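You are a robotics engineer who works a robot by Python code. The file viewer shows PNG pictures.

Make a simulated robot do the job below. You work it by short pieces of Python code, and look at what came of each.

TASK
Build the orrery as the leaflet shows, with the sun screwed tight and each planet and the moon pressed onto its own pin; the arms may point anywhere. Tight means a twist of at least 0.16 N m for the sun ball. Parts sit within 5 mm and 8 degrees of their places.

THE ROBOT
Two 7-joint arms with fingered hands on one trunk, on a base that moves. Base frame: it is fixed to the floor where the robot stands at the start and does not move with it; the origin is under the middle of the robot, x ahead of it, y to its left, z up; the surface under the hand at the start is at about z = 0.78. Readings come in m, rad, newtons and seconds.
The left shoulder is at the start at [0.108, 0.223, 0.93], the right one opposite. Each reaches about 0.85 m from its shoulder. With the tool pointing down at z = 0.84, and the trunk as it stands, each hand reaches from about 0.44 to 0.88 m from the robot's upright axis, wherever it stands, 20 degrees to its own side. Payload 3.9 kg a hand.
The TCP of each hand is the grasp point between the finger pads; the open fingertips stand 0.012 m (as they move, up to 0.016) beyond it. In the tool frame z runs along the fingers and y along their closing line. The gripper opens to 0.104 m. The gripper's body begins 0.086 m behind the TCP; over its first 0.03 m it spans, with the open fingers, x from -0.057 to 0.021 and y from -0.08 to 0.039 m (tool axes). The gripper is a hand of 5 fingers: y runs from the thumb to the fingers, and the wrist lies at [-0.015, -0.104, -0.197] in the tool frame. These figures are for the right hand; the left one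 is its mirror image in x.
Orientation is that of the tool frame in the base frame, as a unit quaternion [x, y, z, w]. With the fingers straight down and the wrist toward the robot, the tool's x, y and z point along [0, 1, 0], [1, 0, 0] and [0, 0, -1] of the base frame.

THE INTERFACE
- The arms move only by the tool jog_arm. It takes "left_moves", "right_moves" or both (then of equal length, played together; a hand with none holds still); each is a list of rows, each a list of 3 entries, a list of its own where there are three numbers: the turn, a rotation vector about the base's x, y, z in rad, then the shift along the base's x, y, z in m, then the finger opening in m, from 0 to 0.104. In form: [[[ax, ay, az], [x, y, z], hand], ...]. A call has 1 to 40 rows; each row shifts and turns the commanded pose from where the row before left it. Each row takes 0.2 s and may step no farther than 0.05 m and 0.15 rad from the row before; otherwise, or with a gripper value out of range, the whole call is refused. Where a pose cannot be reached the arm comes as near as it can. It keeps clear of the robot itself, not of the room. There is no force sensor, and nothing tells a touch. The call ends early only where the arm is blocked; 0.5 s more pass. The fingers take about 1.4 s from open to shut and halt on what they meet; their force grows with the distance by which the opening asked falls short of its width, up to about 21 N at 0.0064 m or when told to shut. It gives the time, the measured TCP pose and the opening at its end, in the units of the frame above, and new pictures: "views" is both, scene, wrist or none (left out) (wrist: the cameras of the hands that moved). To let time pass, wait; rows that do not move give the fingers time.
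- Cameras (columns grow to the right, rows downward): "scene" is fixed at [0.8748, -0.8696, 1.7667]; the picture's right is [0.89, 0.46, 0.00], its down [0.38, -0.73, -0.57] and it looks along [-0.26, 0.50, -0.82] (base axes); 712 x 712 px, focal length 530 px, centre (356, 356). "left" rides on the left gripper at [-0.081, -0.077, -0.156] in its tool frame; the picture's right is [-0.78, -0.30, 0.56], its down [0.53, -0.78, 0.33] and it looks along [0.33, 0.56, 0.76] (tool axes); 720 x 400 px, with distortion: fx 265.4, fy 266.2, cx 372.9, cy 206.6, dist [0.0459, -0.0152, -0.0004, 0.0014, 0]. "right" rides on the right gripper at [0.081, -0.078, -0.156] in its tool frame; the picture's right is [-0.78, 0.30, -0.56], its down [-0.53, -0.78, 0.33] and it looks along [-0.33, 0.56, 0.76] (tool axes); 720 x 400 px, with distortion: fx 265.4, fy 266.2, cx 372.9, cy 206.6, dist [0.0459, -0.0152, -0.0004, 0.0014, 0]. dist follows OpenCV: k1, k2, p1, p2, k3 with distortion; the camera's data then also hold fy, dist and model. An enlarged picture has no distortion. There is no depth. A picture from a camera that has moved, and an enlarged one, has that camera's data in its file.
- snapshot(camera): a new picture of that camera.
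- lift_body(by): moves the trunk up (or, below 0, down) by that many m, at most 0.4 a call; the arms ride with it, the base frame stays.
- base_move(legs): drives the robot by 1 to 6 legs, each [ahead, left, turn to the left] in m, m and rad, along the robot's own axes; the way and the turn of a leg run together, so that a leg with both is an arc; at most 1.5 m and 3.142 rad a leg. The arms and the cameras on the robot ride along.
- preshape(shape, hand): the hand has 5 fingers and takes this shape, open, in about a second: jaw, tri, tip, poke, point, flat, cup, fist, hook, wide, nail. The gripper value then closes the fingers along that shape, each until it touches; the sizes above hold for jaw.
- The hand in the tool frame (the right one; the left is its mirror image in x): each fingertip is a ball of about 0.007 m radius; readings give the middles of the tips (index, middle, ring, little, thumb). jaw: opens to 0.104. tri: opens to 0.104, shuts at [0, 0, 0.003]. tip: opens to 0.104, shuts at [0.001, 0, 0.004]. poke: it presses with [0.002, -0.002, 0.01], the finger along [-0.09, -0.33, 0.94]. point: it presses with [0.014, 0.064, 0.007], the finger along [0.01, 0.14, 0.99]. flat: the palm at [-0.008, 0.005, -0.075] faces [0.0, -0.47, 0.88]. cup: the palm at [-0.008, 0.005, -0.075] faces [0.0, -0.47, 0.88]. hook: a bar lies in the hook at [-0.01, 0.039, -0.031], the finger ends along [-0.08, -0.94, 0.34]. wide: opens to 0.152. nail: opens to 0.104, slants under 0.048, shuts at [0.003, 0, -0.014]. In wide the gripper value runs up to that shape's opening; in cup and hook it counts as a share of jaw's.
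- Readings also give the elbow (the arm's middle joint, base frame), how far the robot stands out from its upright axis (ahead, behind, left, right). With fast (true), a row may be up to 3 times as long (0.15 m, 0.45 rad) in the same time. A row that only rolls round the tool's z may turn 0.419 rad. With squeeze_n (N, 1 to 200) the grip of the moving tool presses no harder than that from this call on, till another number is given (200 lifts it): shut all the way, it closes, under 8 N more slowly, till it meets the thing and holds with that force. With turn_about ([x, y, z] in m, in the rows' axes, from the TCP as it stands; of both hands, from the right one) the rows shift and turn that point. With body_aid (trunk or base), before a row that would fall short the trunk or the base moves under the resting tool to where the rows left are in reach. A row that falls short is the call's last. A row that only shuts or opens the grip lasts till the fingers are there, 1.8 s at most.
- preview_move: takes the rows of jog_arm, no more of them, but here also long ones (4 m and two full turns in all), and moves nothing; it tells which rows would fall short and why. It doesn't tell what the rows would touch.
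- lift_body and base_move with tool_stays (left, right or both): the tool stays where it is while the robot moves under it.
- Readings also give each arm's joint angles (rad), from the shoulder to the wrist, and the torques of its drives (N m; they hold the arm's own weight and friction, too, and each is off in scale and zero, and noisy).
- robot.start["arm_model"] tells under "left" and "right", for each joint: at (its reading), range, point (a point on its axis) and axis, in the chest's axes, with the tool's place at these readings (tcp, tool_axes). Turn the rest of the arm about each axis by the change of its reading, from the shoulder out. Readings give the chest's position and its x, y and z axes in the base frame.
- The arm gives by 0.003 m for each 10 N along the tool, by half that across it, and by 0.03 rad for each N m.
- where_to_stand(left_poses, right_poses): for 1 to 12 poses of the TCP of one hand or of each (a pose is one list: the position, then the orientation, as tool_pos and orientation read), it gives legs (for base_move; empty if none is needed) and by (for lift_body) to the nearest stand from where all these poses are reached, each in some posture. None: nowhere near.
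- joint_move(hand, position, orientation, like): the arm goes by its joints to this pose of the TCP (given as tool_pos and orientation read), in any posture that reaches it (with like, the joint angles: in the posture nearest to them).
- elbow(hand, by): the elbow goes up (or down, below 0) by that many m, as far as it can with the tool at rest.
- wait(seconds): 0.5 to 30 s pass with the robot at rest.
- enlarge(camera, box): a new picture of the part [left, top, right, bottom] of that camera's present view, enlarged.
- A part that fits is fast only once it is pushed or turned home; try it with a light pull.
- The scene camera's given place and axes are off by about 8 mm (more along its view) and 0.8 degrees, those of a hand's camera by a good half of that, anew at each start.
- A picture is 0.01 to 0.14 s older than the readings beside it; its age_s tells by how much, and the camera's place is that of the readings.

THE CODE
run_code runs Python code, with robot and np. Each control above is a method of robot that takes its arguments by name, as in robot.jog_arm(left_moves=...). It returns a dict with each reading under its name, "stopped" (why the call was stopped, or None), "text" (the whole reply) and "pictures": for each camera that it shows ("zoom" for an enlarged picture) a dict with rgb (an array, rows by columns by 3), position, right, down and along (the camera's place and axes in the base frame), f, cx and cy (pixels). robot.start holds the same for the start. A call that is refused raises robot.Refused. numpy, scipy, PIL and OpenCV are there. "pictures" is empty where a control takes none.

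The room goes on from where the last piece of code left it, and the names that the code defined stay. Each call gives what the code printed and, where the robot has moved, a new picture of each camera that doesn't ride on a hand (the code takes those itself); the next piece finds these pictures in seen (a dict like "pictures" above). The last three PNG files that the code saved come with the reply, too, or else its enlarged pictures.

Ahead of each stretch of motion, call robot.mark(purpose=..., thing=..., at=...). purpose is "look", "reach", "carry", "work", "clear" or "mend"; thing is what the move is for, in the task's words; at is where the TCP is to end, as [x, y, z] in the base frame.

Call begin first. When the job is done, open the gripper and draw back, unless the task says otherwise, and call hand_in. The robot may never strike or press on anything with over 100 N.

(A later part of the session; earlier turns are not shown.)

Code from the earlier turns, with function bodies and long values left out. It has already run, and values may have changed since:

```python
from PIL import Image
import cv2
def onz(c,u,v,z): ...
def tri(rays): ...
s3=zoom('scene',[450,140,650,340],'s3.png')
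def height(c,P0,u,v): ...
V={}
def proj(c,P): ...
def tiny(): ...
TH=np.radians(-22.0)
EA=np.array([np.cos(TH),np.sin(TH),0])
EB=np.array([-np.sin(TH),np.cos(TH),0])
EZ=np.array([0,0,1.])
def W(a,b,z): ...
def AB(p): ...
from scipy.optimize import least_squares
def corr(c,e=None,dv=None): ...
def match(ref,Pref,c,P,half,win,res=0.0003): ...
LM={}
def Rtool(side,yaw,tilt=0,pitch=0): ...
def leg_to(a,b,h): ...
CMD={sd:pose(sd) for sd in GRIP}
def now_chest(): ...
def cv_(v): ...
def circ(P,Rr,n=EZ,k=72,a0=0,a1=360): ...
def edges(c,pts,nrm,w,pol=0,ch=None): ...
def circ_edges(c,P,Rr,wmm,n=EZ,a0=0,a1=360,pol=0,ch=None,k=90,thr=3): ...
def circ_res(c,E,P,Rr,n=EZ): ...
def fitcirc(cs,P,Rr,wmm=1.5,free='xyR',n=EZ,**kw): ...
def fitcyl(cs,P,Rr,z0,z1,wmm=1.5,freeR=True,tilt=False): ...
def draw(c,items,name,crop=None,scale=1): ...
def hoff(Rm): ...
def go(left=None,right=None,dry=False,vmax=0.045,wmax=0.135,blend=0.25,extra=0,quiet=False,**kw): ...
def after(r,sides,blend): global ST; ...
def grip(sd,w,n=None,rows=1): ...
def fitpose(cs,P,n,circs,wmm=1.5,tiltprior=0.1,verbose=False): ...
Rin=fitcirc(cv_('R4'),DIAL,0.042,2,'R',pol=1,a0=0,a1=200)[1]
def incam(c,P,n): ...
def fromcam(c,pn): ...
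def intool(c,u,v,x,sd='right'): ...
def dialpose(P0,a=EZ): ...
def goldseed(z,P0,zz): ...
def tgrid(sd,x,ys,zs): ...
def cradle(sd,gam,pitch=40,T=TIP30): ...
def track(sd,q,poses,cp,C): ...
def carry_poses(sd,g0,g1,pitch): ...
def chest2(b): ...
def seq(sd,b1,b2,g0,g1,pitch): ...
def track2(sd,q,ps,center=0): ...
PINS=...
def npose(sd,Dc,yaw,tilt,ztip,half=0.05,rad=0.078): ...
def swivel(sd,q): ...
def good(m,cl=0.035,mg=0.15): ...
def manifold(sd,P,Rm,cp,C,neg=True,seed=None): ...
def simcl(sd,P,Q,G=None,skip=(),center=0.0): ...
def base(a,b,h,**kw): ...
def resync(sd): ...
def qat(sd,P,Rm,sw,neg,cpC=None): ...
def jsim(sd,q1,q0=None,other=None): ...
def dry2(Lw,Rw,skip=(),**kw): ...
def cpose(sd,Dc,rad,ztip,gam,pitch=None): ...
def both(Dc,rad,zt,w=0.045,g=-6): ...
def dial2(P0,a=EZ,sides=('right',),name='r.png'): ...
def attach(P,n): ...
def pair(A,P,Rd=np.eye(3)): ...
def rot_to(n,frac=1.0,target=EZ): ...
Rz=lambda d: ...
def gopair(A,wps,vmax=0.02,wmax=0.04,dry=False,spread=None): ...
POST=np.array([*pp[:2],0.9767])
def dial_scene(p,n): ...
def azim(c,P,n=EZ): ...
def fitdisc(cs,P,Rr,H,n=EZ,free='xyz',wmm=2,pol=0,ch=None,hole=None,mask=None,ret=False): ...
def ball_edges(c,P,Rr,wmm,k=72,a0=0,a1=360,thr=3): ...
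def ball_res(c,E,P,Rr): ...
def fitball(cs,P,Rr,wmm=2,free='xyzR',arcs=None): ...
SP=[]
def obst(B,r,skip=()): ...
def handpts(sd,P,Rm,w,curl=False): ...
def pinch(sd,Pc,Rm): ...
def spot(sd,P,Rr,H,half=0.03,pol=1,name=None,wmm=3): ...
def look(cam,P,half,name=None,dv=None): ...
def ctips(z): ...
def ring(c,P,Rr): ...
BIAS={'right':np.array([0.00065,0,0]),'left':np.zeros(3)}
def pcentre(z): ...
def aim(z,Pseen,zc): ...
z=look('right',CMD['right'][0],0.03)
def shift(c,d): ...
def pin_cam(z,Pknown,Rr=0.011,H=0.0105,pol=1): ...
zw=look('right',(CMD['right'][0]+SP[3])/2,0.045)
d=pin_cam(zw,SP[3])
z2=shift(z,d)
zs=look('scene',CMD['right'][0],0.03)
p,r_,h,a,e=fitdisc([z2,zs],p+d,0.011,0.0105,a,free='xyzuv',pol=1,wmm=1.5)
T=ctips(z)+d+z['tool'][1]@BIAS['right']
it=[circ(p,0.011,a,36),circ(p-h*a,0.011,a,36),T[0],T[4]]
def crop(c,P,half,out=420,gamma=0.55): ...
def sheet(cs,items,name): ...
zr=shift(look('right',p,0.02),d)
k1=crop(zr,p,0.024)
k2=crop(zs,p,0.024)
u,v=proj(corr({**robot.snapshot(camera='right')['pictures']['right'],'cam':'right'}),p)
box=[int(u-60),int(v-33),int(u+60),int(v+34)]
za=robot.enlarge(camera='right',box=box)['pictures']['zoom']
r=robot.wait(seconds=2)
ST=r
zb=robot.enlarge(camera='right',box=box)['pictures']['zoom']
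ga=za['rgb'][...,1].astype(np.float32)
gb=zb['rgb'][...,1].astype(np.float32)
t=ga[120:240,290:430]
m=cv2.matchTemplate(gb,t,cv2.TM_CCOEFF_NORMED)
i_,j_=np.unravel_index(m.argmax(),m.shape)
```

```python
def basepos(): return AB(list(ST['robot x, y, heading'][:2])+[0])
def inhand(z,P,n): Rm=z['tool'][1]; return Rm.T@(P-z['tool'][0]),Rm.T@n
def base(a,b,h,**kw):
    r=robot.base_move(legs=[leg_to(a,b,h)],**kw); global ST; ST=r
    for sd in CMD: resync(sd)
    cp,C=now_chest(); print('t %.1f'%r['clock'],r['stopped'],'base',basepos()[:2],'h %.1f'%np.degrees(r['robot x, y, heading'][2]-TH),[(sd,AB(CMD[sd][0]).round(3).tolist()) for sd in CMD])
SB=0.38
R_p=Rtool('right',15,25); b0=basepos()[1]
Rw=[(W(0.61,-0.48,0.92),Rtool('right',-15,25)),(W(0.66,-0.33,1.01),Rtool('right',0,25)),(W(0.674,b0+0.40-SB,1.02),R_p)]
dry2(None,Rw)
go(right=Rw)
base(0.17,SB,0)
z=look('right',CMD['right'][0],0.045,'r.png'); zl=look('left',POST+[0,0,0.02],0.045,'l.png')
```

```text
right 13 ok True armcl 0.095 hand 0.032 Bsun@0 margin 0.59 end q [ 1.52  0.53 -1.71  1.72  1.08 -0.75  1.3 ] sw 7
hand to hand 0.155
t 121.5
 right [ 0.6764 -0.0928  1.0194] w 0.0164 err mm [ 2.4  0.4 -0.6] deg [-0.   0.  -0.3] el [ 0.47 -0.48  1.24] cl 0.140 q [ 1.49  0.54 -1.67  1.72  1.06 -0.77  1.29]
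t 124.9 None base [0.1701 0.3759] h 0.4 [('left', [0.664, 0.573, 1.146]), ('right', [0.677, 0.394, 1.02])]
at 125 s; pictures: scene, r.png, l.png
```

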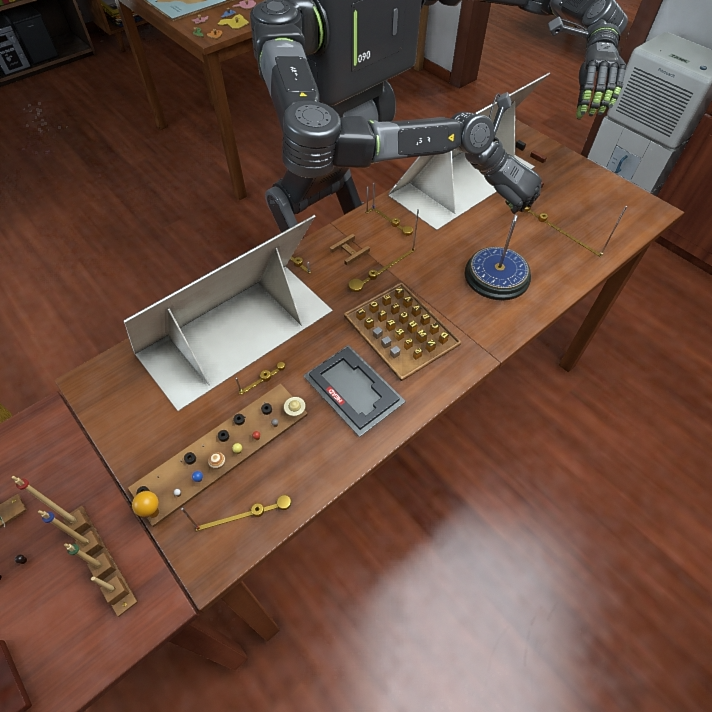

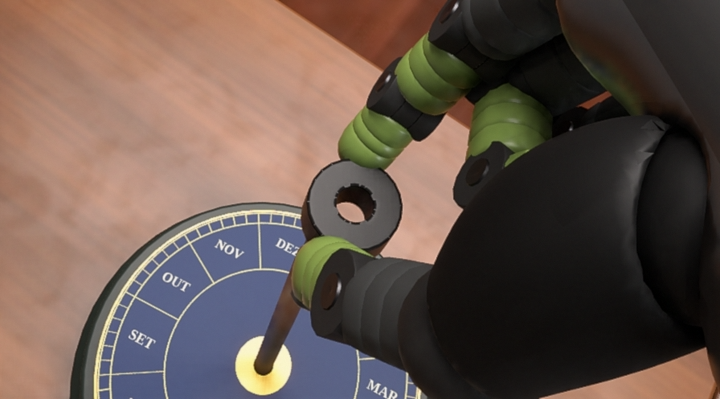

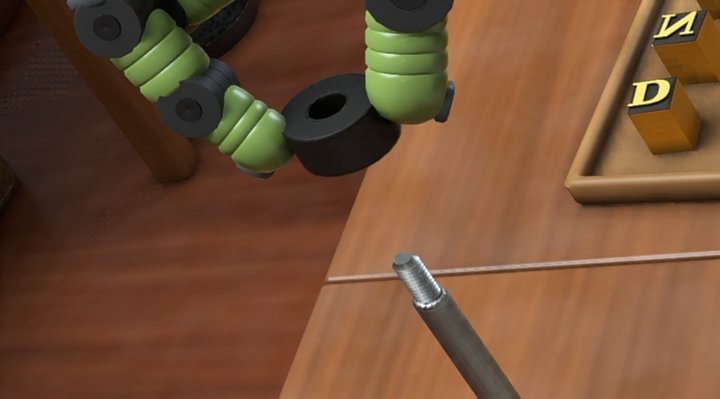

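```python
def isgreen(c,X):
    im=cv2.remap(c['_f'],X[:,0:1].astype(np.float32),X[:,1:2].astype(np.float32),cv2.INTER_LINEAR,borderMode=cv2.BORDER_REPLICATE)[:,0]
    return (im[:,1]>im[:,0]*1.04)&(im[:,1]>im[:,2]*1.35)&(im[:,1]>35)
if '_edges0' not in globals(): _edges0=edges
def edges(c,pts,nrm,w,pol=0,ch=None):
    E,m=_edges0(c,pts,nrm,w,pol,ch)
    m=np.where(isgreen(c,E+3*nrm)|isgreen(c,E-3*nrm),0,m); return E,m
zs=look('scene',np.array([*POST[:2],0.814]),0.08)
pd,_,e,_=fitcirc(zs,np.array([*POST[:2],0.814]),Rin,2,'xy',pol=1); q,er=tri([(zs['position'],(pd-zs['position'])/np.linalg.norm(pd-zs['position'])),(POST,EZ)]); print('dial z',q[2],er,e); ZD=q[2]
def post_seen(z,verbose=False):
    """apparent place of the post's tip (at its known height) in a side view"""
    p,_,_,e1=fitcyl(z,POST,0.0039,POST[2]-0.045,POST[2]-0.017,2.5,freeR=False)
    v=p-z['position']; v[2]=0; v/=np.linalg.norm(v); best_=None
    for s in (-0.0024,-0.0012,0,0.0012,0.0024):
        q,_,e,n_=fitcirc(z,p+s*v,0.00215,0.7,'xy',pol=-1,k=40)
        E=circ_edges(z,q,0.00215,0.25,pol=-1,k=40,thr=8); sc=(np.abs(circ_res(z,E,q,0.00215))<0.00012).sum() if len(E) else 0
        lat=abs(np.cross(v,q-p)[2])
        if lat<0.0006 and (best_ is None or sc>best_[0]): best_=(sc,q,e,lat)
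    if verbose: print('  post seen',AB(best_[1]-POST)*1000,best_[0],round(best_[3]*1000,2))
    return best_[1]
def right_on_dial(verbose=False):
    z=look('right',np.array([*POST[:2],ZD]),0.06); P0=np.array([*POST[:2],ZD])
    p,_,_,_=fitcirc(z,P0,Rin,3,'xy',pol=1)
    cc_=[dict(R=Rin,pol=1),dict(R=0.07005,pol=-1,a0=20,a1=170)]
    p,n,e=fitpose(z,p,EZ,cc_,1.5,tiltprior=0.002)
    if verbose: print('  dial seen',AB(p-P0)*1000,AB(n),round(e,3))
    return P0-p
def measure(Ptop,n,Rr,H,pol=1,ch=None,name='k.png',half=0.028,sd='right',od='left'):
    dr=right_on_dial(True)
    zl=look(od,(Ptop+POST)/2-0.008*EZ,0.02+0.35*abs(Ptop[2]-POST[2])); dl=POST-post_seen(zl,True); zl=shift(zl,dl)
    zr=shift(look(sd,Ptop,0.02),dr); Ptop=Ptop+dr
    p,_,_,a,e=fitdisc([zr],Ptop,Rr,H,n,free='xy',wmm=2.5,pol=pol,ch=ch)
    p,_,_,a,e=fitdisc([zr,zl],p,Rr,H,n,free='xyz',wmm=2,pol=pol,ch=ch)
    p,_,_,a,e=fitdisc([zr,zl],p,Rr,H,n,free='xyzuv',wmm=1.0,pol=pol,ch=ch)
    bot=p-H*a; print('top',AB(p),'axis',AB(a),'bottom-post mm',(AB(bot-POST)*1000).round(2),'res',round(e,3))
    it=[circ(p,Rr,a,40),circ(bot,Rr,a,40),circ(p,0.0043,a,16),circ(POST,0.00215,k=12)]
    sheet([crop(zr,p,0.02),crop(zl,(p+POST)/2-0.004*EZ,max(0.022,0.55*abs(p[2]-POST[2])+0.012))],it,name)
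    return p,a,bot
z=look('right',CMD['right'][0],0.03)
p,a,bot=measure(pcentre(z)+0.0025*EZ-0.0013*z['tool'][1][:,1],EZ,0.011,0.0105)
```

```text
dial z 0.8141832436553105 [np.float64(9.85365835692654e-05), np.float64(9.853658356889817e-05)] 0.0908210662912863
  dial seen [ 1.6503 -1.2024  0.3233] [-0.0177 -0.0071  0.9998] 0.047
  post seen [-0.8854  3.4299  0.    ] 17 0.46
top [0.6743 0.397  1.0186] axis [-0.0759 -0.0131  0.997 ] bottom-post mm [-2.19 -4.09 31.48] res 0.037
at 125 s; pictures: k.png
```

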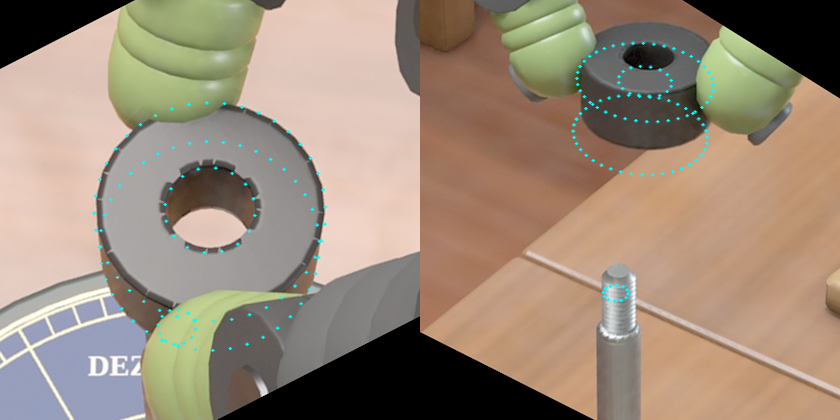

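```python
V['S2']=zs0=robot.enlarge(camera='scene',box=[455,225,545,315])['pictures']['zoom']; zs0['cam']='scene'; c2=cv_('S2')
P0=np.array([*POST[:2],ZD]); pdial=fitcirc(c2,P0,Rin,2,'xy',pol=1)[0]
# find the label angles on the turned dial
t=np.radians(np.arange(0,360,1.0)); prof=np.mean([cv2.remap(c2['rgb'][...,0].astype(np.float32),*proj(c2,pdial+rr*(np.cos(t)[:,None]*EA+np.sin(t)[:,None]*EB)).astype(np.float32).T[:,:,None],cv2.INTER_LINEAR)[:,0] for rr in (0.044,0.045,0.046,0.059,0.060)],0)
ph=prof.reshape(12,30).mean(0).argmax()+15; print('label phase',ph)
for i in range(12):
    P=pdial+0.0535*(np.cos(np.radians(ph+30*i))*EA+np.sin(np.radians(ph+30*i))*EB); LM[f'mo{i}']=dict(uv=proj(c2,P),P=P,grp=None,half=0.0085,ref='S2')
MO=[f'mo{i}' for i in range(12)]; LET=[n for n in LM if n.startswith('let')]+['head']
def localize(z,names,win=0.005,thr=0.75,verbose=True):
    """z: raw enlarged picture; returns the pose correction dv"""
    c=corr(z); dv=np.zeros(6)
    for w in (win,0.002):
        c=corr(z,dv=dv); ob=[]
        for n in names:
            l=LM[n]; p=proj(c,l['P'])
            if (l['P']-c['position'])@c['along']<0.05 or not(10<p[0]<c['rgb'].shape[1]-10 and 10<p[1]<c['rgb'].shape[0]-10): continue
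            ref=corr(V[l.get('ref','S0')]); m=match(ref,onz(ref,*l['uv'],l['P'][2]),c,l['P'],l['half'],w)
            if m is not None and m[1]>thr: ob.append((l['P'],m[0]))
        if not ob: print('  no landmarks'); return dv
        P=np.array([o[0] for o in ob]); U=np.array([o[1] for o in ob])
        def f(x):
            c=corr(z,dv=x); e=(proj(c,P)-U)/c['f']*((P-c['position'])@c['along'])[:,None]
            return np.concatenate([e.ravel()/0.0001,x/np.array([.0015]*3+[.001]*3)])
        s=least_squares(f,dv,loss='soft_l1',f_scale=1.5,x_scale=0.001); dv=s.x
    if verbose: print('  %s: %d marks res %.2f mm dv %s'%(z['cam'],len(ob),np.median(np.abs(s.fun[:-6]))*0.1,(dv*1000).round(1)))
    return dv
def rawlook(cam,P,half):
    c0=robot.snapshot(camera=cam)['pictures'][cam]; c0['cam']=cam; cc=corr(c0); u,v=proj(cc,P); d=(P-cc['position'])@cc['along']
    hh=min(max(half/d*cc['f'],25),200); ww=hh*1.8; l=min(max(u-ww,0),720-2*ww); t=min(max(v-hh,0),400-2*hh)
    z=robot.enlarge(camera=cam,box=[int(round(x)) for x in (l,t,l+2*ww,t+2*hh)])['pictures']['zoom']; z['cam']=cam; return z
dvr=localize(rawlook('right',P0,0.075),MO)
dvl=localize(rawlook('left',W(0.62,0.10,0.807),0.08),LET,0.012,0.7)
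dvl2=localize(rawlook('left',P0,0.065),MO,0.008,0.7)
zl=look('left',POST,0.02,dv=dvl); zl2=look('left',POST,0.02,dv=dvl2)
it=[circ(POST,0.00215,k=14),circ(POST-0.0135*EZ,0.0039,k=20)]
sheet([crop(cv_('L2'),POST-0.005*EZ,0.014,280),crop(zl,POST-0.005*EZ,0.014,280),crop(zl2,POST-0.005*EZ,0.014,280)],it,'k.png')
```

```text
label phase 23
  right: 9 marks res 0.01 mm dv [-0.7 -0.8  0.4 -1.5  0.5 -0.7]
  left: 20 marks res 0.01 mm dv [-0.8  2.   1.   0.8  0.4 -0. ]
  left: 11 marks res 0.01 mm dv [-1.   1.6  0.8  0.9  0.8 -0.5]
at 125 s; pictures: k.png
```

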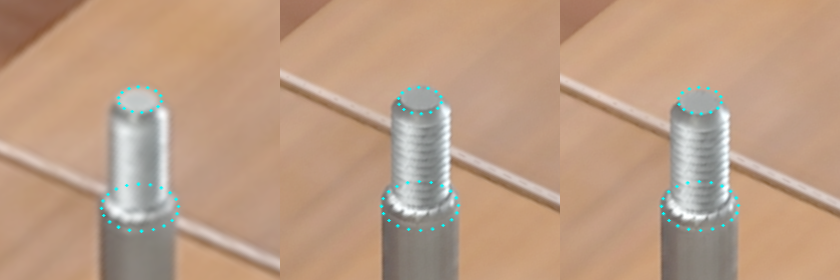

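```python
def cams(verbose=True):
    dvr=localize(rawlook('right',np.array([*POST[:2],ZD]),0.075),MO,verbose=verbose)
    dvl=localize(rawlook('left',np.array([*POST[:2],ZD]),0.065),MO,0.008,0.7,verbose=verbose)
    return dvr,dvl
def measure(Ptop,n,Rr,H,pol=1,ch=None,name='k.png',dv=None,tilt=True):
    dvr,dvl=dv or cams()
    zl=look('left',(Ptop+POST)/2-0.005*EZ,0.02+0.35*abs(Ptop[2]-POST[2]),dv=dvl); zr=look('right',Ptop,0.02,dv=dvr)
    p,_,_,a,e=fitdisc([zr],Ptop,Rr,H,n,free='xy',wmm=2.5,pol=pol,ch=ch)
    # slide along the right camera's ray till the left view fits
    v=p-zr['position']; v/=np.linalg.norm(v); bs=None
    for s in np.arange(-0.004,0.0041,0.001):
        q,_,_,_,e=fitdisc([zr,zl],p+s*v,Rr,H,n,free='xyz',wmm=1.0,pol=pol,ch=ch); az=azim(zl,q,n); sc=0
        for P_,a0,a1 in ((q,az+95,az+265),(q-H*n,az-80,az+80)):
            E=circ_edges(zl,P_,Rr,0.5,n,a0,a1,pol,ch,50,6); sc+=(np.abs(circ_res(zl,E,P_,Rr,n))<0.0004).sum() if len(E) else 0
        if bs is None or sc>bs[0]: bs=(sc,q)
    p=bs[1]; a=n
    if tilt: p,_,_,a,e=fitdisc([zr,zl],p,Rr,H,n,free='xyzuv',wmm=0.9,pol=pol,ch=ch)
    bot=p-H*a; print('top',AB(p),'axis',AB(a),'bottom-post mm',(AB(bot-POST)*1000).round(2),'res',round(e,3),bs[0])
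    it=[circ(p,Rr,a,40),circ(bot,Rr,a,40),circ(p,0.0043,a,16),circ(POST,0.00215,k=12)]
    sheet([crop(zr,p,0.02),crop(zl,(p+POST)/2-0.004*EZ,max(0.022,0.55*abs(p[2]-POST[2])+0.012))],it,name)
    return p,a,bot
def seed(sd='right',up=0.0025):
    pt,Rt=CMD[sd]; return pt+Rt@np.array([0.0006,-0.0013,0.0033])+up*EZ
p,a,bot=measure(seed(),EZ,0.011,0.0105)
print('seed diff',AB(p-seed())*1000)
```

```text
right: 9 marks res 0.01 mm dv [-0.7 -0.8  0.4 -1.5  0.5 -0.7]
  left: 11 marks res 0.01 mm dv [-0.9  1.6  0.8  0.9  0.8 -0.5]
top [0.6746 0.3966 1.0185] axis [-0.0165 -0.0092  0.9998] bottom-post mm [-2.6  -4.52 31.28] res 0.078 88
seed diff [-0.9755  0.6176 -0.9606]
at 125 s; pictures: k.png
```

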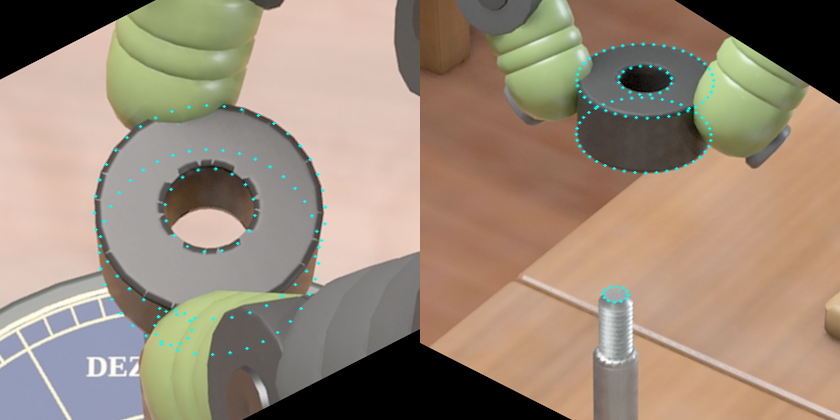

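```python
def onto(bot,a,depth=0.007,level=True,sd='right'):
    pt,Rt=CMD[sd]; Rc=rot_to(a) if level and a[2]<0.99996 else np.eye(3)
    tgt=lambda dz:(POST+dz*EZ+Rc@(pt-bot),Rc@Rt)
    h=bot[2]-POST[2]; w=[tgt(min(0.012,h-0.002)),tgt(0.003),tgt(-depth)] if h>0.014 else [tgt(min(0.003,h)),tgt(-depth)]
    go(**{sd:w},vmax=0.008,blend=0); return POST-depth*EZ
b1_=onto(bot,a)
p,a,bot=measure(b1_+0.0105*EZ,EZ,0.011,0.0105)
```

```text
t 126.3
 right [0.6813 0.401  0.9812] w 0.0167 err mm [ 1.2  2.  -0.2] deg [0.1 0.1 0. ] el [0.48 0.01 1.22] cl 0.114 q [ 1.42  0.5  -1.69  1.66  1.02 -0.74  1.28]
  right: 7 marks res 0.01 mm dv [-0.6 -0.6 -0.2 -0.5  0.5 -0.7]
  left: 11 marks res 0.01 mm dv [-0.7 -0.3  0.3  0.1 -0.1 -0.1]
top [0.6777 0.4043 0.9812] axis [-0.0343  0.1882  0.9815] bottom-post mm [ 0.68  1.14 -5.78] res 0.052 37
at 126 s; pictures: scene, k.png
```

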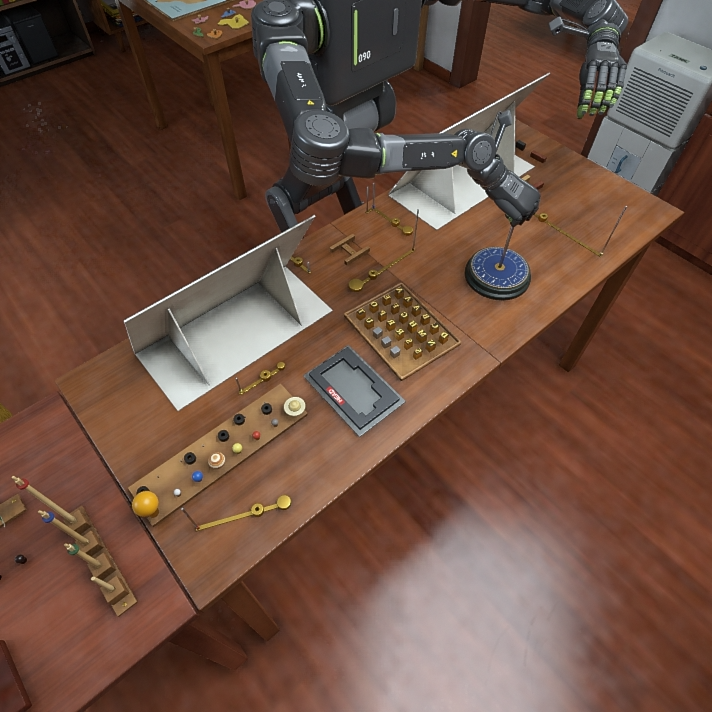

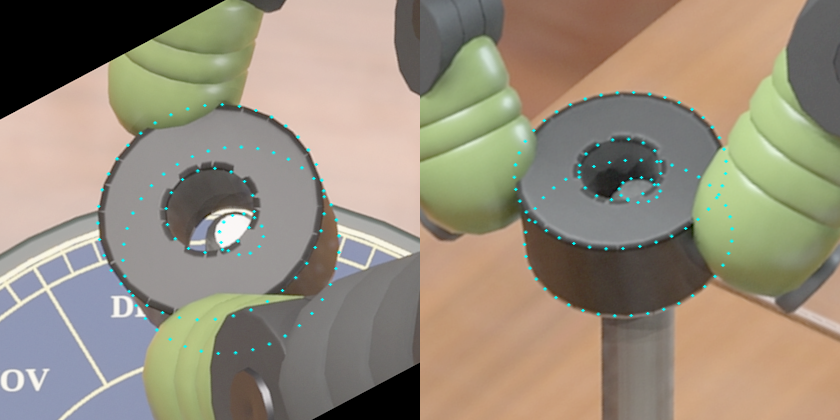

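```python
def recentre(bot,a,dz=0.0,frac=1.0,sd='right',T=None):
    T=POST if T is None else T; pt,Rt=CMD[sd]; Rc=rot_to(a,frac) if a[2]<0.99996 else np.eye(3)
    return (np.array([T[0],T[1],bot[2]+dz])+Rc@(pt-bot),Rc@Rt)
w=recentre(bot,a,-0.002)
dry2(None,[w,(w[0]-[0,0,0.15],w[1])],skip=('post','stand'))
go(right=[w],vmax=0.002,wmax=0.07,blend=0)
p,a,bot=measure(POST+0.003*EZ,EZ,0.011,0.0105)
```

```text
right 7 ok True armcl 0.019 hand 0.116 jup@6 margin 0.82 end q [ 1.1   0.45 -1.75  1.32  1.   -0.26  1.13] sw 9
hand to hand 0.155
t 127.5
 right [0.6807 0.3976 0.9781] w 0.0167 err mm [ 1.   1.5 -0.4] deg [-0.   0.3  0.1] el [ 0.46 -0.01  1.2 ] cl 0.092 q [ 1.34  0.57 -1.65  1.64  1.1  -0.55  1.21]
  right: 6 marks res 0.01 mm dv [-0.5 -0.6 -0.9 -0.2  0.4 -0.1]
  left: 11 marks res 0.01 mm dv [-0.7 -0.3  0.3  0.1 -0.3 -0.1]
top [0.6774 0.4004 0.9775] axis [ 0.0316 -0.1485  0.9884] bottom-post mm [-0.28  0.76 -9.61] res 0.045 35
at 128 s; pictures: scene, k.png
```

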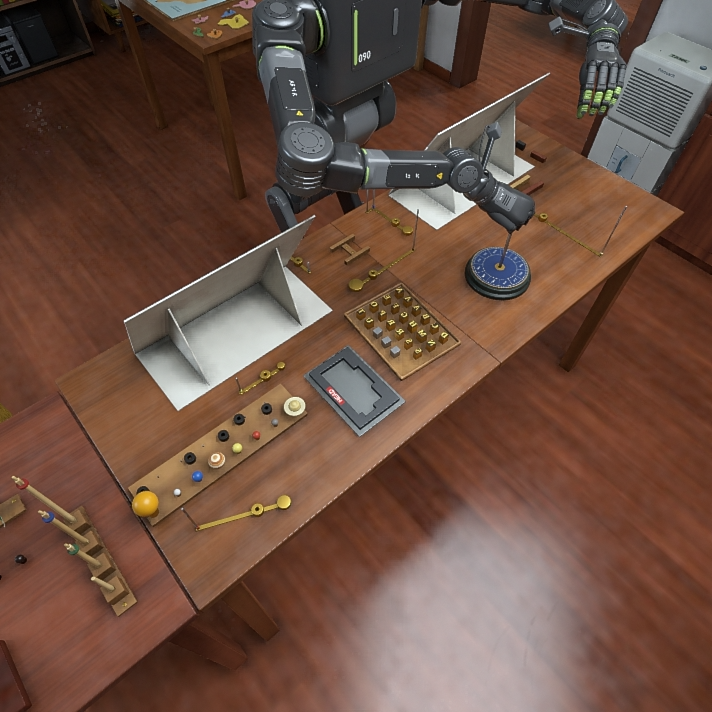

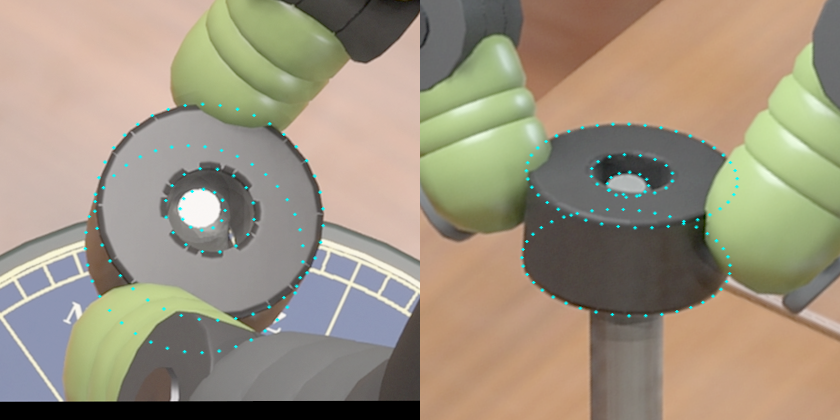

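```python
w=recentre(bot,a,-0.0005)
go(right=[w],vmax=0.002,wmax=0.07,blend=0)
p,a,bot=measure(POST+0.001*EZ,EZ,0.011,0.0105)
```

```text
t 128.6
 right [0.6797 0.3989 0.9799] w 0.0167 err mm [0.  1.8 1.1] deg [-0.2 -0.1 -0.1] el [0.47 0.01 1.21] cl 0.110 q [ 1.4   0.52 -1.68  1.66  1.   -0.7   1.28]
  right: 7 marks res 0.02 mm dv [-0.7 -0.   0.8 -0.8  0.8  0.3]
  left: 11 marks res 0.01 mm dv [-0.8 -0.3  0.3  0.1 -0.1 -0.1]
top [0.6773 0.4019 0.9779] axis [0.0001 0.0016 1.    ] bottom-post mm [-0.08  0.67 -9.25] res 0.041 84
at 129 s; pictures: scene, k.png
```

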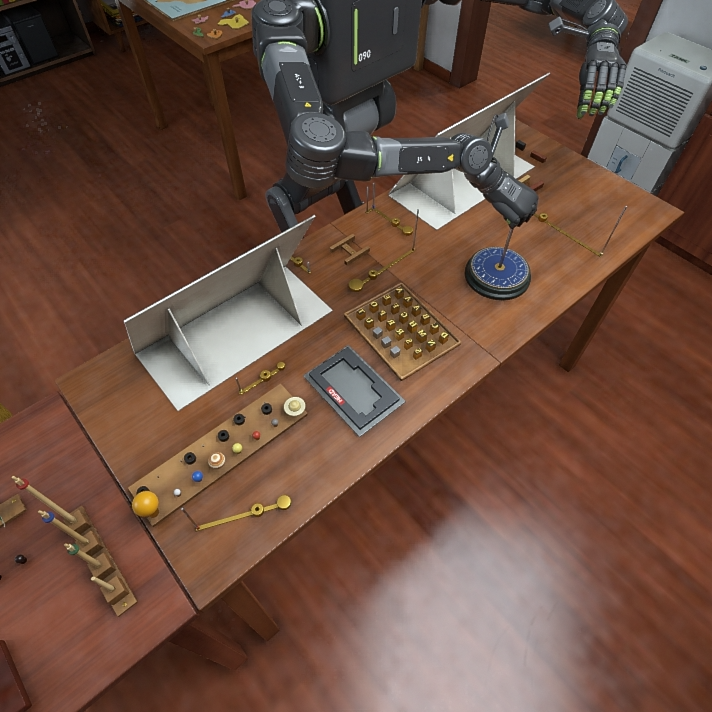

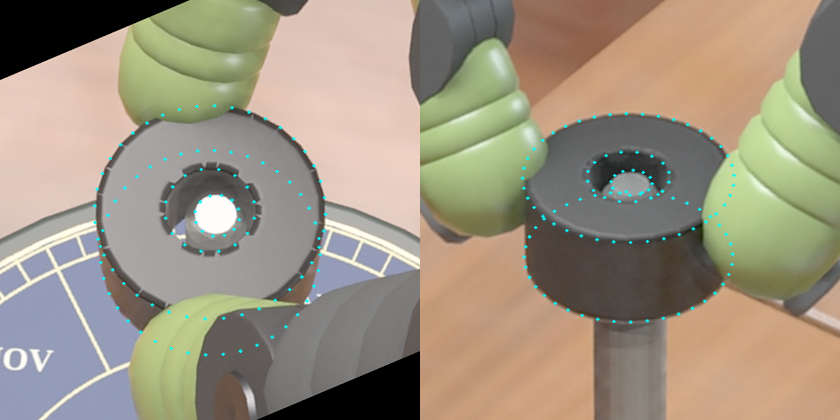

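```python
pt,Rt=CMD['right']; P1=pt+W(0.0001,-0.0006,0)
go(right=[(P1-[0,0,0.001],Rt),(P1-[0,0,0.016],Rt)],vmax=0.004,blend=0)
p,a,bot=measure(POST-0.015*EZ,EZ,0.011,0.0105)
dry2(None,[(CMD['right'][0]-[0,0,bot[2]-ZD],Rt)],skip=('post','stand'))
```

```text
t 129.9
 right [0.6793 0.3981 0.963 ] w 0.0165 err mm [-0.4  1.6  0.2] deg [-0. -0.  0.] el [0.47 0.01 1.2 ] cl 0.100 q [ 1.37  0.52 -1.69  1.65  0.98 -0.67  1.28]
  right: 6 marks res 0.01 mm dv [ 0.2 -0.   1.4 -1.  -0.5  0.7]
  left: 11 marks res 0.01 mm dv [-0.7 -0.3  0.3  0.1 -0.2 -0. ]
top [0.677  0.4014 0.9628] axis [0.009  0.0005 1.    ] bottom-post mm [ -0.45   0.2  -24.36] res 0.043 78
right 4 ok True armcl 0.026 hand 0.111 jup@3 margin 0.82 end q [ 1.12  0.42 -1.74  1.36  0.79 -0.43  1.27] sw 9
hand to hand 0.157
at 130 s; pictures: scene, k.png
```

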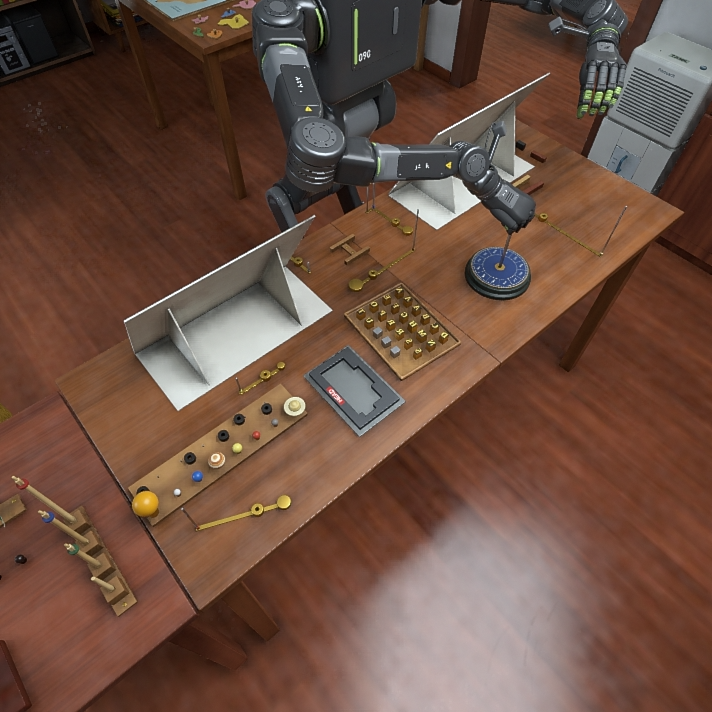

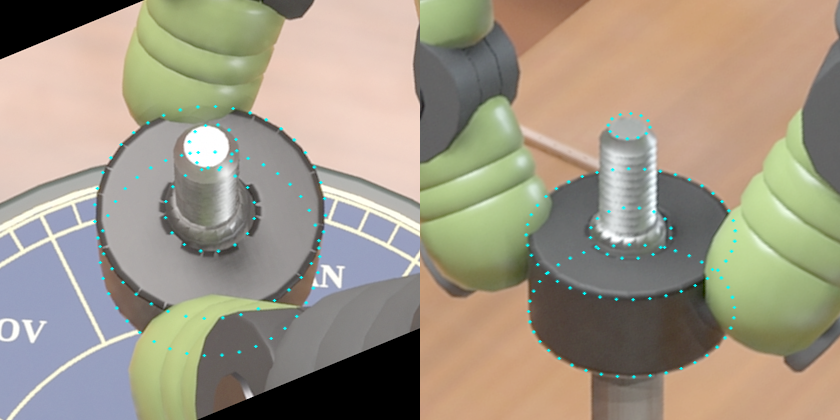

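```python
pt,Rt=CMD['right']; drop=bot[2]-ZD-0.0012; Pend=pt-[0,0,drop]+W(0.0003,-0.0001,0)
go(right=[(pt-[0,0,0.085],Rt)],vmax=0.018,blend=0)
dry2(None,[(Pend,Rt)],skip=('post','stand'))
zl=look('left',POST-[0,0,0.04],0.08,'l.png'); zr=look('right',POST-[0,0,0.08],0.08,'r.png')
```

```text
t 131.7
 right [0.6779 0.3986 0.8773] w 0.0170 err mm [-1.9  2.1 -0.5] deg [-0. -0.  0.] el [0.46 0.02 1.15] cl 0.049 q [ 1.21  0.47 -1.71  1.51  0.83 -0.55  1.3 ]
right 2 ok True armcl 0.025 hand 0.111 jup@1 margin 0.82 end q [ 1.13  0.42 -1.74  1.36  0.81 -0.44  1.26] sw 9
hand to hand 0.190
at 132 s; pictures: scene, l.png, r.png
```

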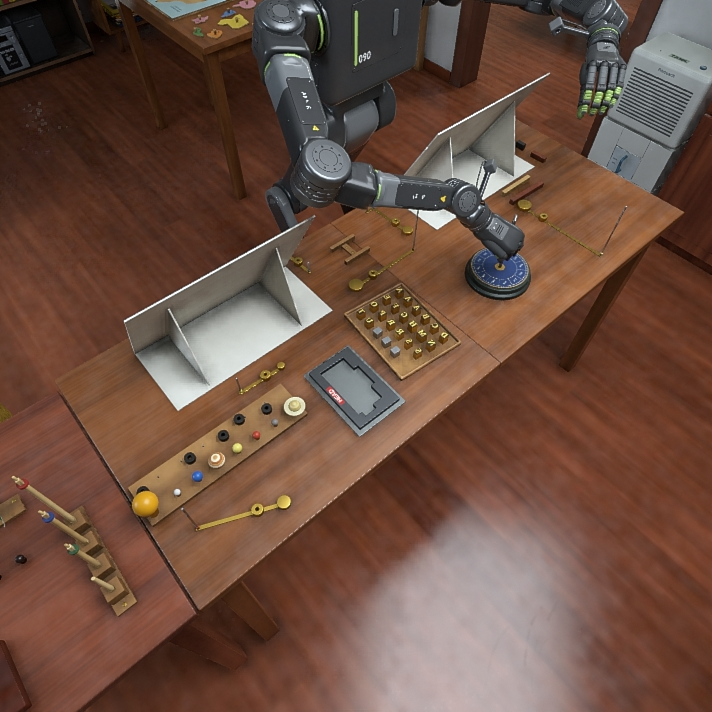

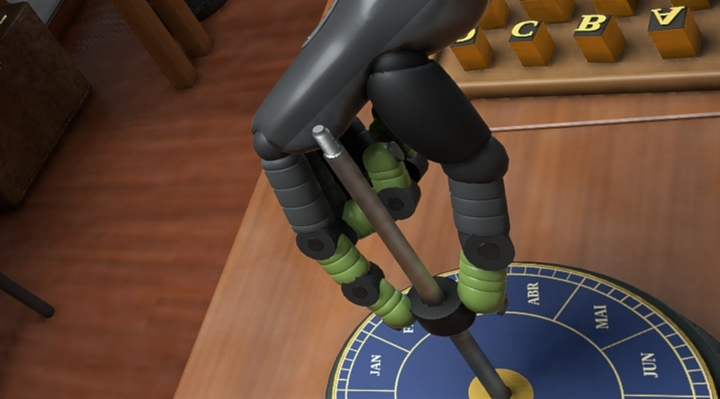

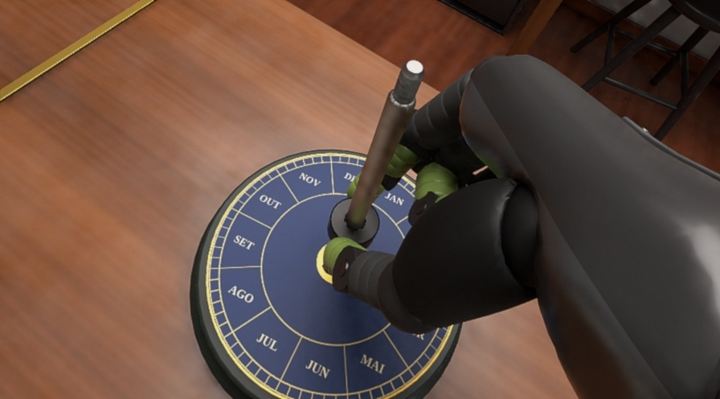

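```python
go(right=[(Pend,Rt)],vmax=0.018,blend=0)
robot.mark(purpose='clear',thing='spacer',at=list(W(0.62,0.36,1.02)))
grip('right',0.036)
hx,hy=hoff(Rt)
Rw=[(Pend+[0,0,0.03]-0.012*hx,Rt),(Pend+[0,0,0.12]-0.04*hx-0.01*hy,Rt),(W(0.62,0.37,1.02),Rtool('right',30,25))]
dry2(None,Rw,skip=('stand',)); go(right=Rw)
def stack(z0,H,pol=1,name='k.png'):
    zs=look('scene',np.array([*POST[:2],z0]),0.03); p,_,_,_,e=fitdisc(zs,np.array([*POST[:2],z0]),0.011,H,free='xy',wmm=2,pol=pol)
    q,er=tri([(zs['position'],(p-zs['position'])/np.linalg.norm(p-zs['position'])),(POST,EZ)]); print('top z %.4f (expected %.4f) lateral %.2f mm res %.2f'%(q[2],z0,2000*er[0],e))
    sheet([crop(zs,q,0.045)],[circ(np.array([*POST[:2],q[2]]),0.011,k=24)],name); return q[2]
Z1=stack(ZD+0.0105,0.0105)
# survey the arms
ARMS={}
for nm,P,views in [('saturn',W(0.6216,0.6585,0.795),('S0','L1')),('jupiter',W(0.4723,0.165,0.795),('S0','R4','L0')),('earth',W(0.3708,0.3414,0.795),('S0','R4')),('mercury',W(0.3146,0.0517,0.795),('S0','R1','R2')),('venus',W(0.5393,-0.2131,0.795),('S1','R6')),('mars',W(0.7722,-0.3991,0.795),('S1','R6'))]:
    cs=[cv_(v) for v in views]; p=fitdisc(cs[:1],P,0.011,0.014,free='xy',wmm=3)[0]; p,r_,h,a,e=fitdisc(cs,p,0.011,0.014,free='xyzH',wmm=2); ARMS[nm]=p; print(nm,AB(p),round(h,4),round(e,3))
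```

```text
t 133.0
 right [0.6801 0.3995 0.8266] w 0.0167 err mm [0.  3.1 0.7] deg [-0.1 -0.1  0.1] el [0.46 0.04 1.12] cl 0.025 q [ 1.12  0.41 -1.73  1.37  0.78 -0.45  1.28]
t 134.5
 right [0.6782 0.3984 0.8267] w 0.0416 err mm [-1.8  2.1  0.8] deg [-0.1 -0.1  0. ] el [0.46 0.04 1.12] cl 0.025 q [ 1.12  0.42 -1.73  1.37  0.78 -0.45  1.28]
right 6 ok True armcl 0.041 hand 0.017 post@0 margin 0.66 end q [ 1.56  0.68 -1.77  1.85  1.32 -0.62  0.92] sw 9
hand to hand 0.180
t 136.2
 right [0.6211 0.3712 1.0185] w 0.0354 err mm [ 1.1  1.2 -1.5] deg [-0.1 -0.   0.1] el [ 0.45 -0.04  1.25] cl 0.146 q [ 1.55  0.67 -1.76  1.86  1.3  -0.63  0.94]
top z 0.8249 (expected 0.8247) lateral 0.13 mm res 0.06
saturn [0.6227 0.6606 0.7923] 0.0129 0.144
jupiter [0.4707 0.1656 0.7935] 0.0132 0.259
earth [0.3688 0.3422 0.794 ] 0.013 0.285
mercury [0.3127 0.0516 0.7946] 0.0136 0.246
venus [ 0.5372 -0.2143  0.7927] 0.0126 0.129
mars [ 0.7694 -0.4011  0.7922] 0.0122 0.088
at 136 s; pictures: scene, k.png
```

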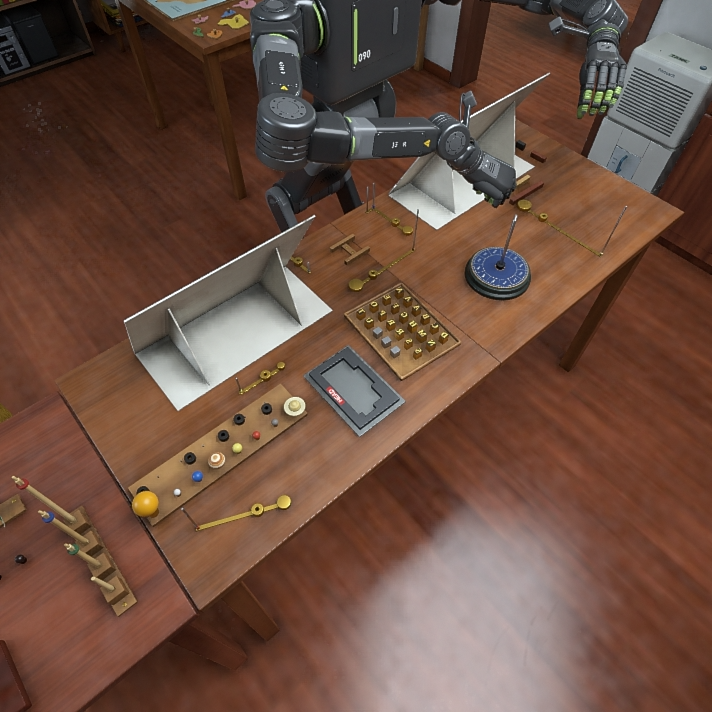

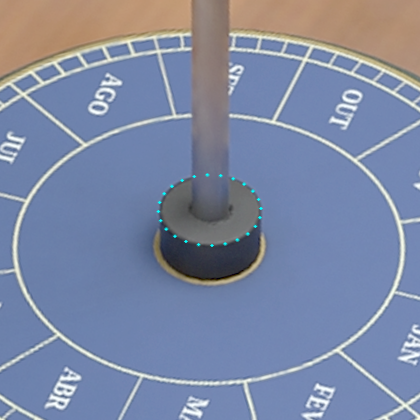

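```python
del PINS['sp5']
PINS['satcw']=(W(0.556,0.6625,0.78),0.792,0.0178); PINS['satpin']=(W(0.809,0.662,0.78),0.95,0.003); PINS['wood']=(W(0.52,0.68,0.78),0.795,0.012)
print(height(corr(s3),PINS['satpin'][0],626,237))
def studyR(P,ys,tl,bases,skip=(),w=0.03,sd='right',pitch=0):
    for b in bases:
        cp,C=chest2(b); s='%s'%(b,)
        for y in ys:
            Rm=Rtool(sd,y,tl,pitch); Pg=pinch(sd,P,Rm); d,k=obst(*handpts(sd,Pg,Rm,w,True),skip)
            s+=' | y%d %.0f%s %s'%(y,d*1000,k[:6],good(manifold(sd,Pg,Rm,cp,C,True,np.array(ST[sd+'_joint angles'])),0.03,0.12))
        print(s)
studyR(ARMS['saturn']-0.003*EZ,(0,20,35),25,[(0.17,0.48,0),(0.17,0.55,0),(0.19,0.52,10)])
studyR(np.array([*POST[:2],0.835]),(0,20,35),25,[(0.17,0.48,0),(0.17,0.55,0),(0.19,0.52,10)],skip=('post','stand'))
print(swivel('right',ST['right_joint angles']))
```

```text
(np.float64(0.9384560690094856), np.float64(0.0005556613795299172))
(0.17, 0.48, 0) | y0 17satcw [[49, 62]] | y20 21satcw [[14, 59]] | y35 25satcw [[-11, 58]]
(0.17, 0.55, 0) | y0 17satcw [[38, 59]] | y20 21satcw [[14, 56]] | y35 25satcw [[-7, 52]]
(0.19, 0.52, 10) | y0 17satcw [[-2, 57]] | y20 21satcw [[-28, 54]] | y35 25satcw [[-45, 51]]
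(0.17, 0.48, 0) | y0 88jup [[-102, 43]] | y20 122jup [[-107, 41]] | y35 149jup [[-109, 30]]
(0.17, 0.55, 0) | y0 88jup [[-94, 37]] | y20 122jup [[-98, 31]] | y35 149jup [[-97, 24]]
(0.19, 0.52, 10) | y0 88jup [[-100, -21], [-11, 29]] | y20 122jup [[-102, -27], [-13, 30]] | y35 149jup [[-103, -27], [-16, 24]]
8.94961463982781
at 136 s; pictures: none, as the robot has not moved
```

```python
PINS['satpin']=(W(0.809,0.662,0.78),0.939,0.003)
HH=0.0133; hub=ARMS['saturn'].copy(); hub=onz(cv_('S0'),*proj(cv_('S0'),hub),0.7937); print(AB(hub))
R_g=Rtool('right',22,25); Pg=pinch('right',np.array([*hub[:2],0.7902]),R_g)
robot.mark(purpose='reach',thing='Saturn arm',at=list(Pg))
base(0.19,0.50,8)
Rw=[(W(0.625,0.63,0.93),Rtool('right',28,25),0.032),(Pg+[0,0,0.05],R_g,0.031),(Pg+[0,0,0.019],R_g,0.031)]
dry2(None,Rw)
```

```text
[0.6234 0.6589 0.7937]
t 138.0 None base [0.1895 0.4968] h 8.0 [('left', [0.652, 0.765, 1.145]), ('right', [0.637, 0.557, 1.017])]
right 7 ok True armcl 0.066 hand 0.027 satcw@6 margin 0.67 end q [ 1.04  0.28 -1.74  1.46  0.42 -0.65  1.63] sw 10
hand to hand 0.157
at 138 s; pictures: scene
```

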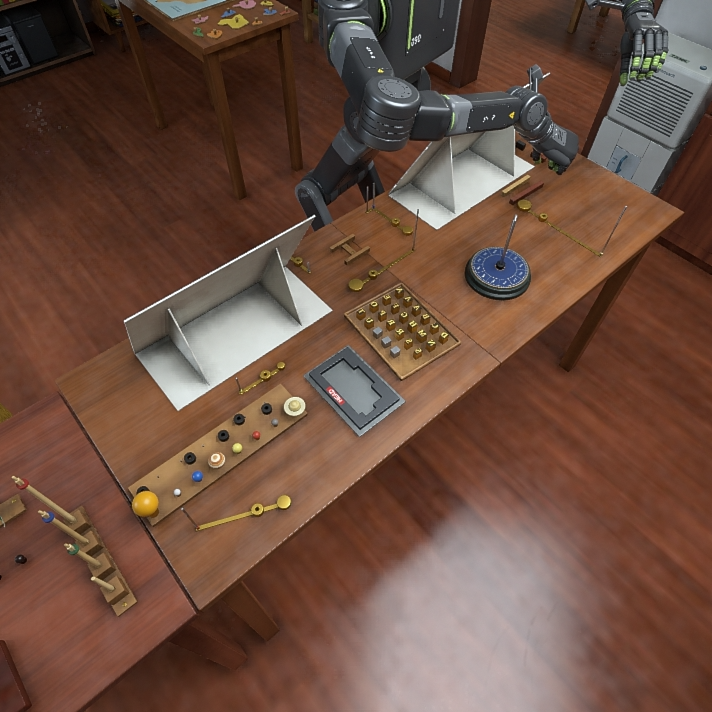

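```python
go(right=Rw)
p,e,z=spot('right',hub,0.011,HH,pol=0,name='r.png'); print('seen-survey mm',AB(p-hub)*1000,e)
zs=look('scene',hub,0.05,'s.png')
```

```text
t 139.8
 right [0.6246 0.6552 0.8125] w 0.0334 err mm [ 0.7 -2.4  0.3] deg [ 0.1  0.2 -0.1] el [0.51 0.25 1.09] cl 0.065 q [ 1.02  0.28 -1.71  1.46  0.43 -0.66  1.58]
seen-survey mm [-0.4127  0.0783  0.    ] 0.09027578318289517
at 140 s; pictures: scene, r.png, s.png
```

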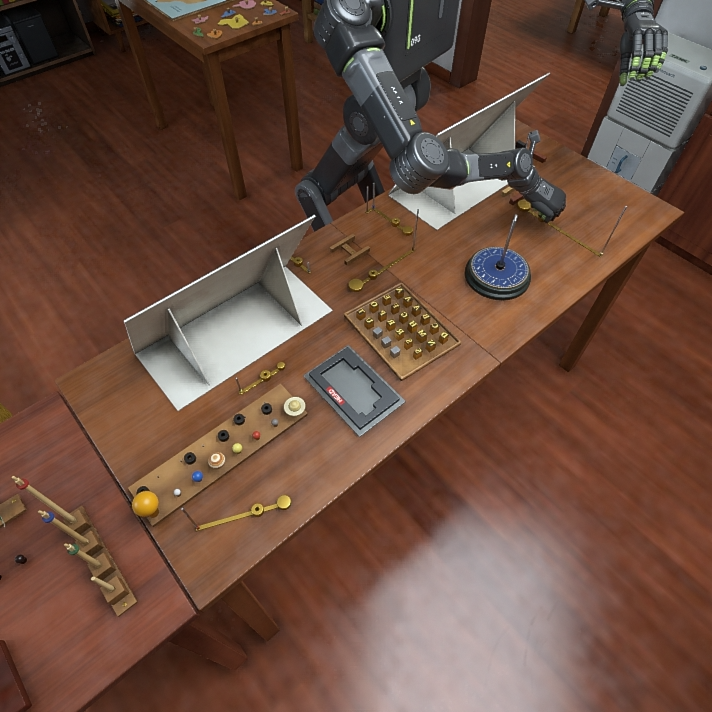

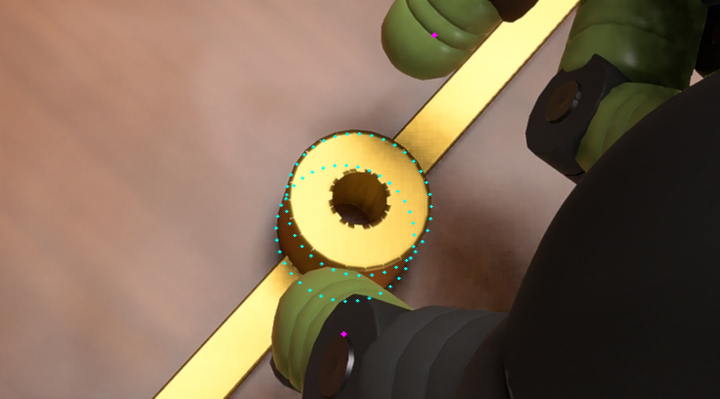

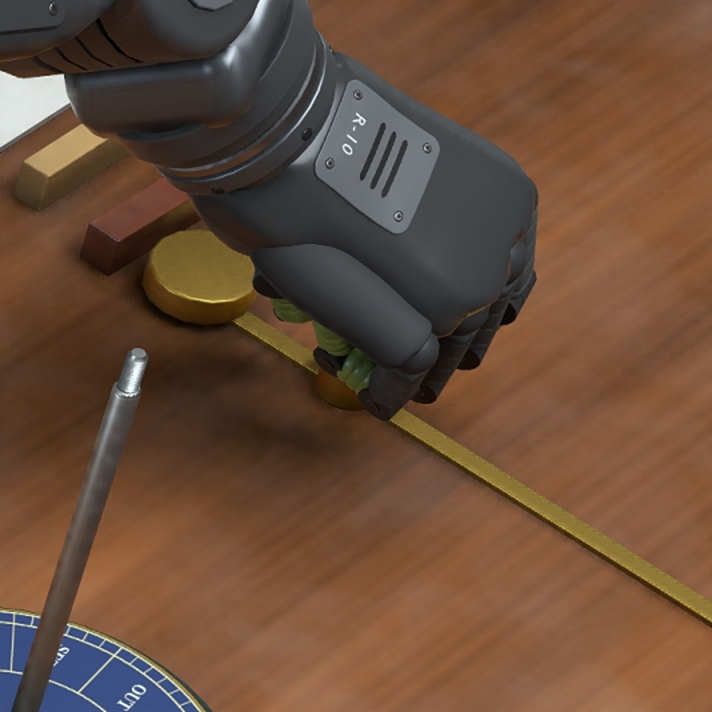

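```python
Pg=aim(z,p,0.7898); print(AB(Pg-CMD['right'][0])*1000)
go(right=[(Pg+[0,0,0.009],R_g),(Pg,R_g)],vmax=0.008,blend=0)
grip('right',0.0,16)
robot.mark(purpose='carry',thing='Saturn arm',at=list(W(0.677,0.40,0.84)))
go(right=[(Pg+[0,0,0.016],R_g)],vmax=0.006,blend=0)
z=look('right',CMD['right'][0],0.03); p,r_,h,a,e=fitdisc(z,pcentre(z)+0.004*EZ-0.0013*z['tool'][1][:,1],0.011,HH,free='xy',pol=0); print(AB(p-pcentre(z))*1000,e)
draw(z,[circ(p,0.011,a,36),circ(p-h*a,0.011,a,36)],'r.png')
zs=look('scene',W(0.69,0.66,0.85),0.16)
hb=np.array([*hub[:2],0.7805+0.016])
draw(zs,[hb+W(0.186,0.002,0),hb+W(0.186,0.002,0.158),hb+W(-0.0665,0.002,0.011)],'s.png'); print(ST['right_joint torques'])
```

```text
[ -0.3594   0.797  -19.8067]
t 141.0
 right [0.6236 0.6564 0.7924] w 0.0331 err mm [-0.1 -1.4 -0.1] deg [-0.   0.3  0.1] el [0.51 0.25 1.08] cl 0.063 q [ 0.99  0.26 -1.72  1.41  0.4  -0.62  1.6 ]
t 142.3
 right [0.6236 0.656  0.7926] w 0.0209 err mm [-0.2 -1.8  0.1] deg [ 0.   0.1 -0.1] el [0.51 0.25 1.08] cl 0.063 q [ 0.99  0.26 -1.72  1.41  0.4  -0.62  1.6 ]
t 143.6
 right [0.6229 0.6562 0.8083] w 0.0190 err mm [-0.8 -1.6 -0.2] deg [ 0.   0.1 -0.1] el [0.51 0.25 1.09] cl 0.064 q [ 1.01  0.28 -1.71  1.45  0.42 -0.66  1.59]
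[ 1.1178 -0.143   4.0046] 0.10310242547092834
[13.32, -1.08, 6.74, 4.6, -0.36, 0.66, 0.1]
at 144 s; pictures: scene, r.png, s.png
```

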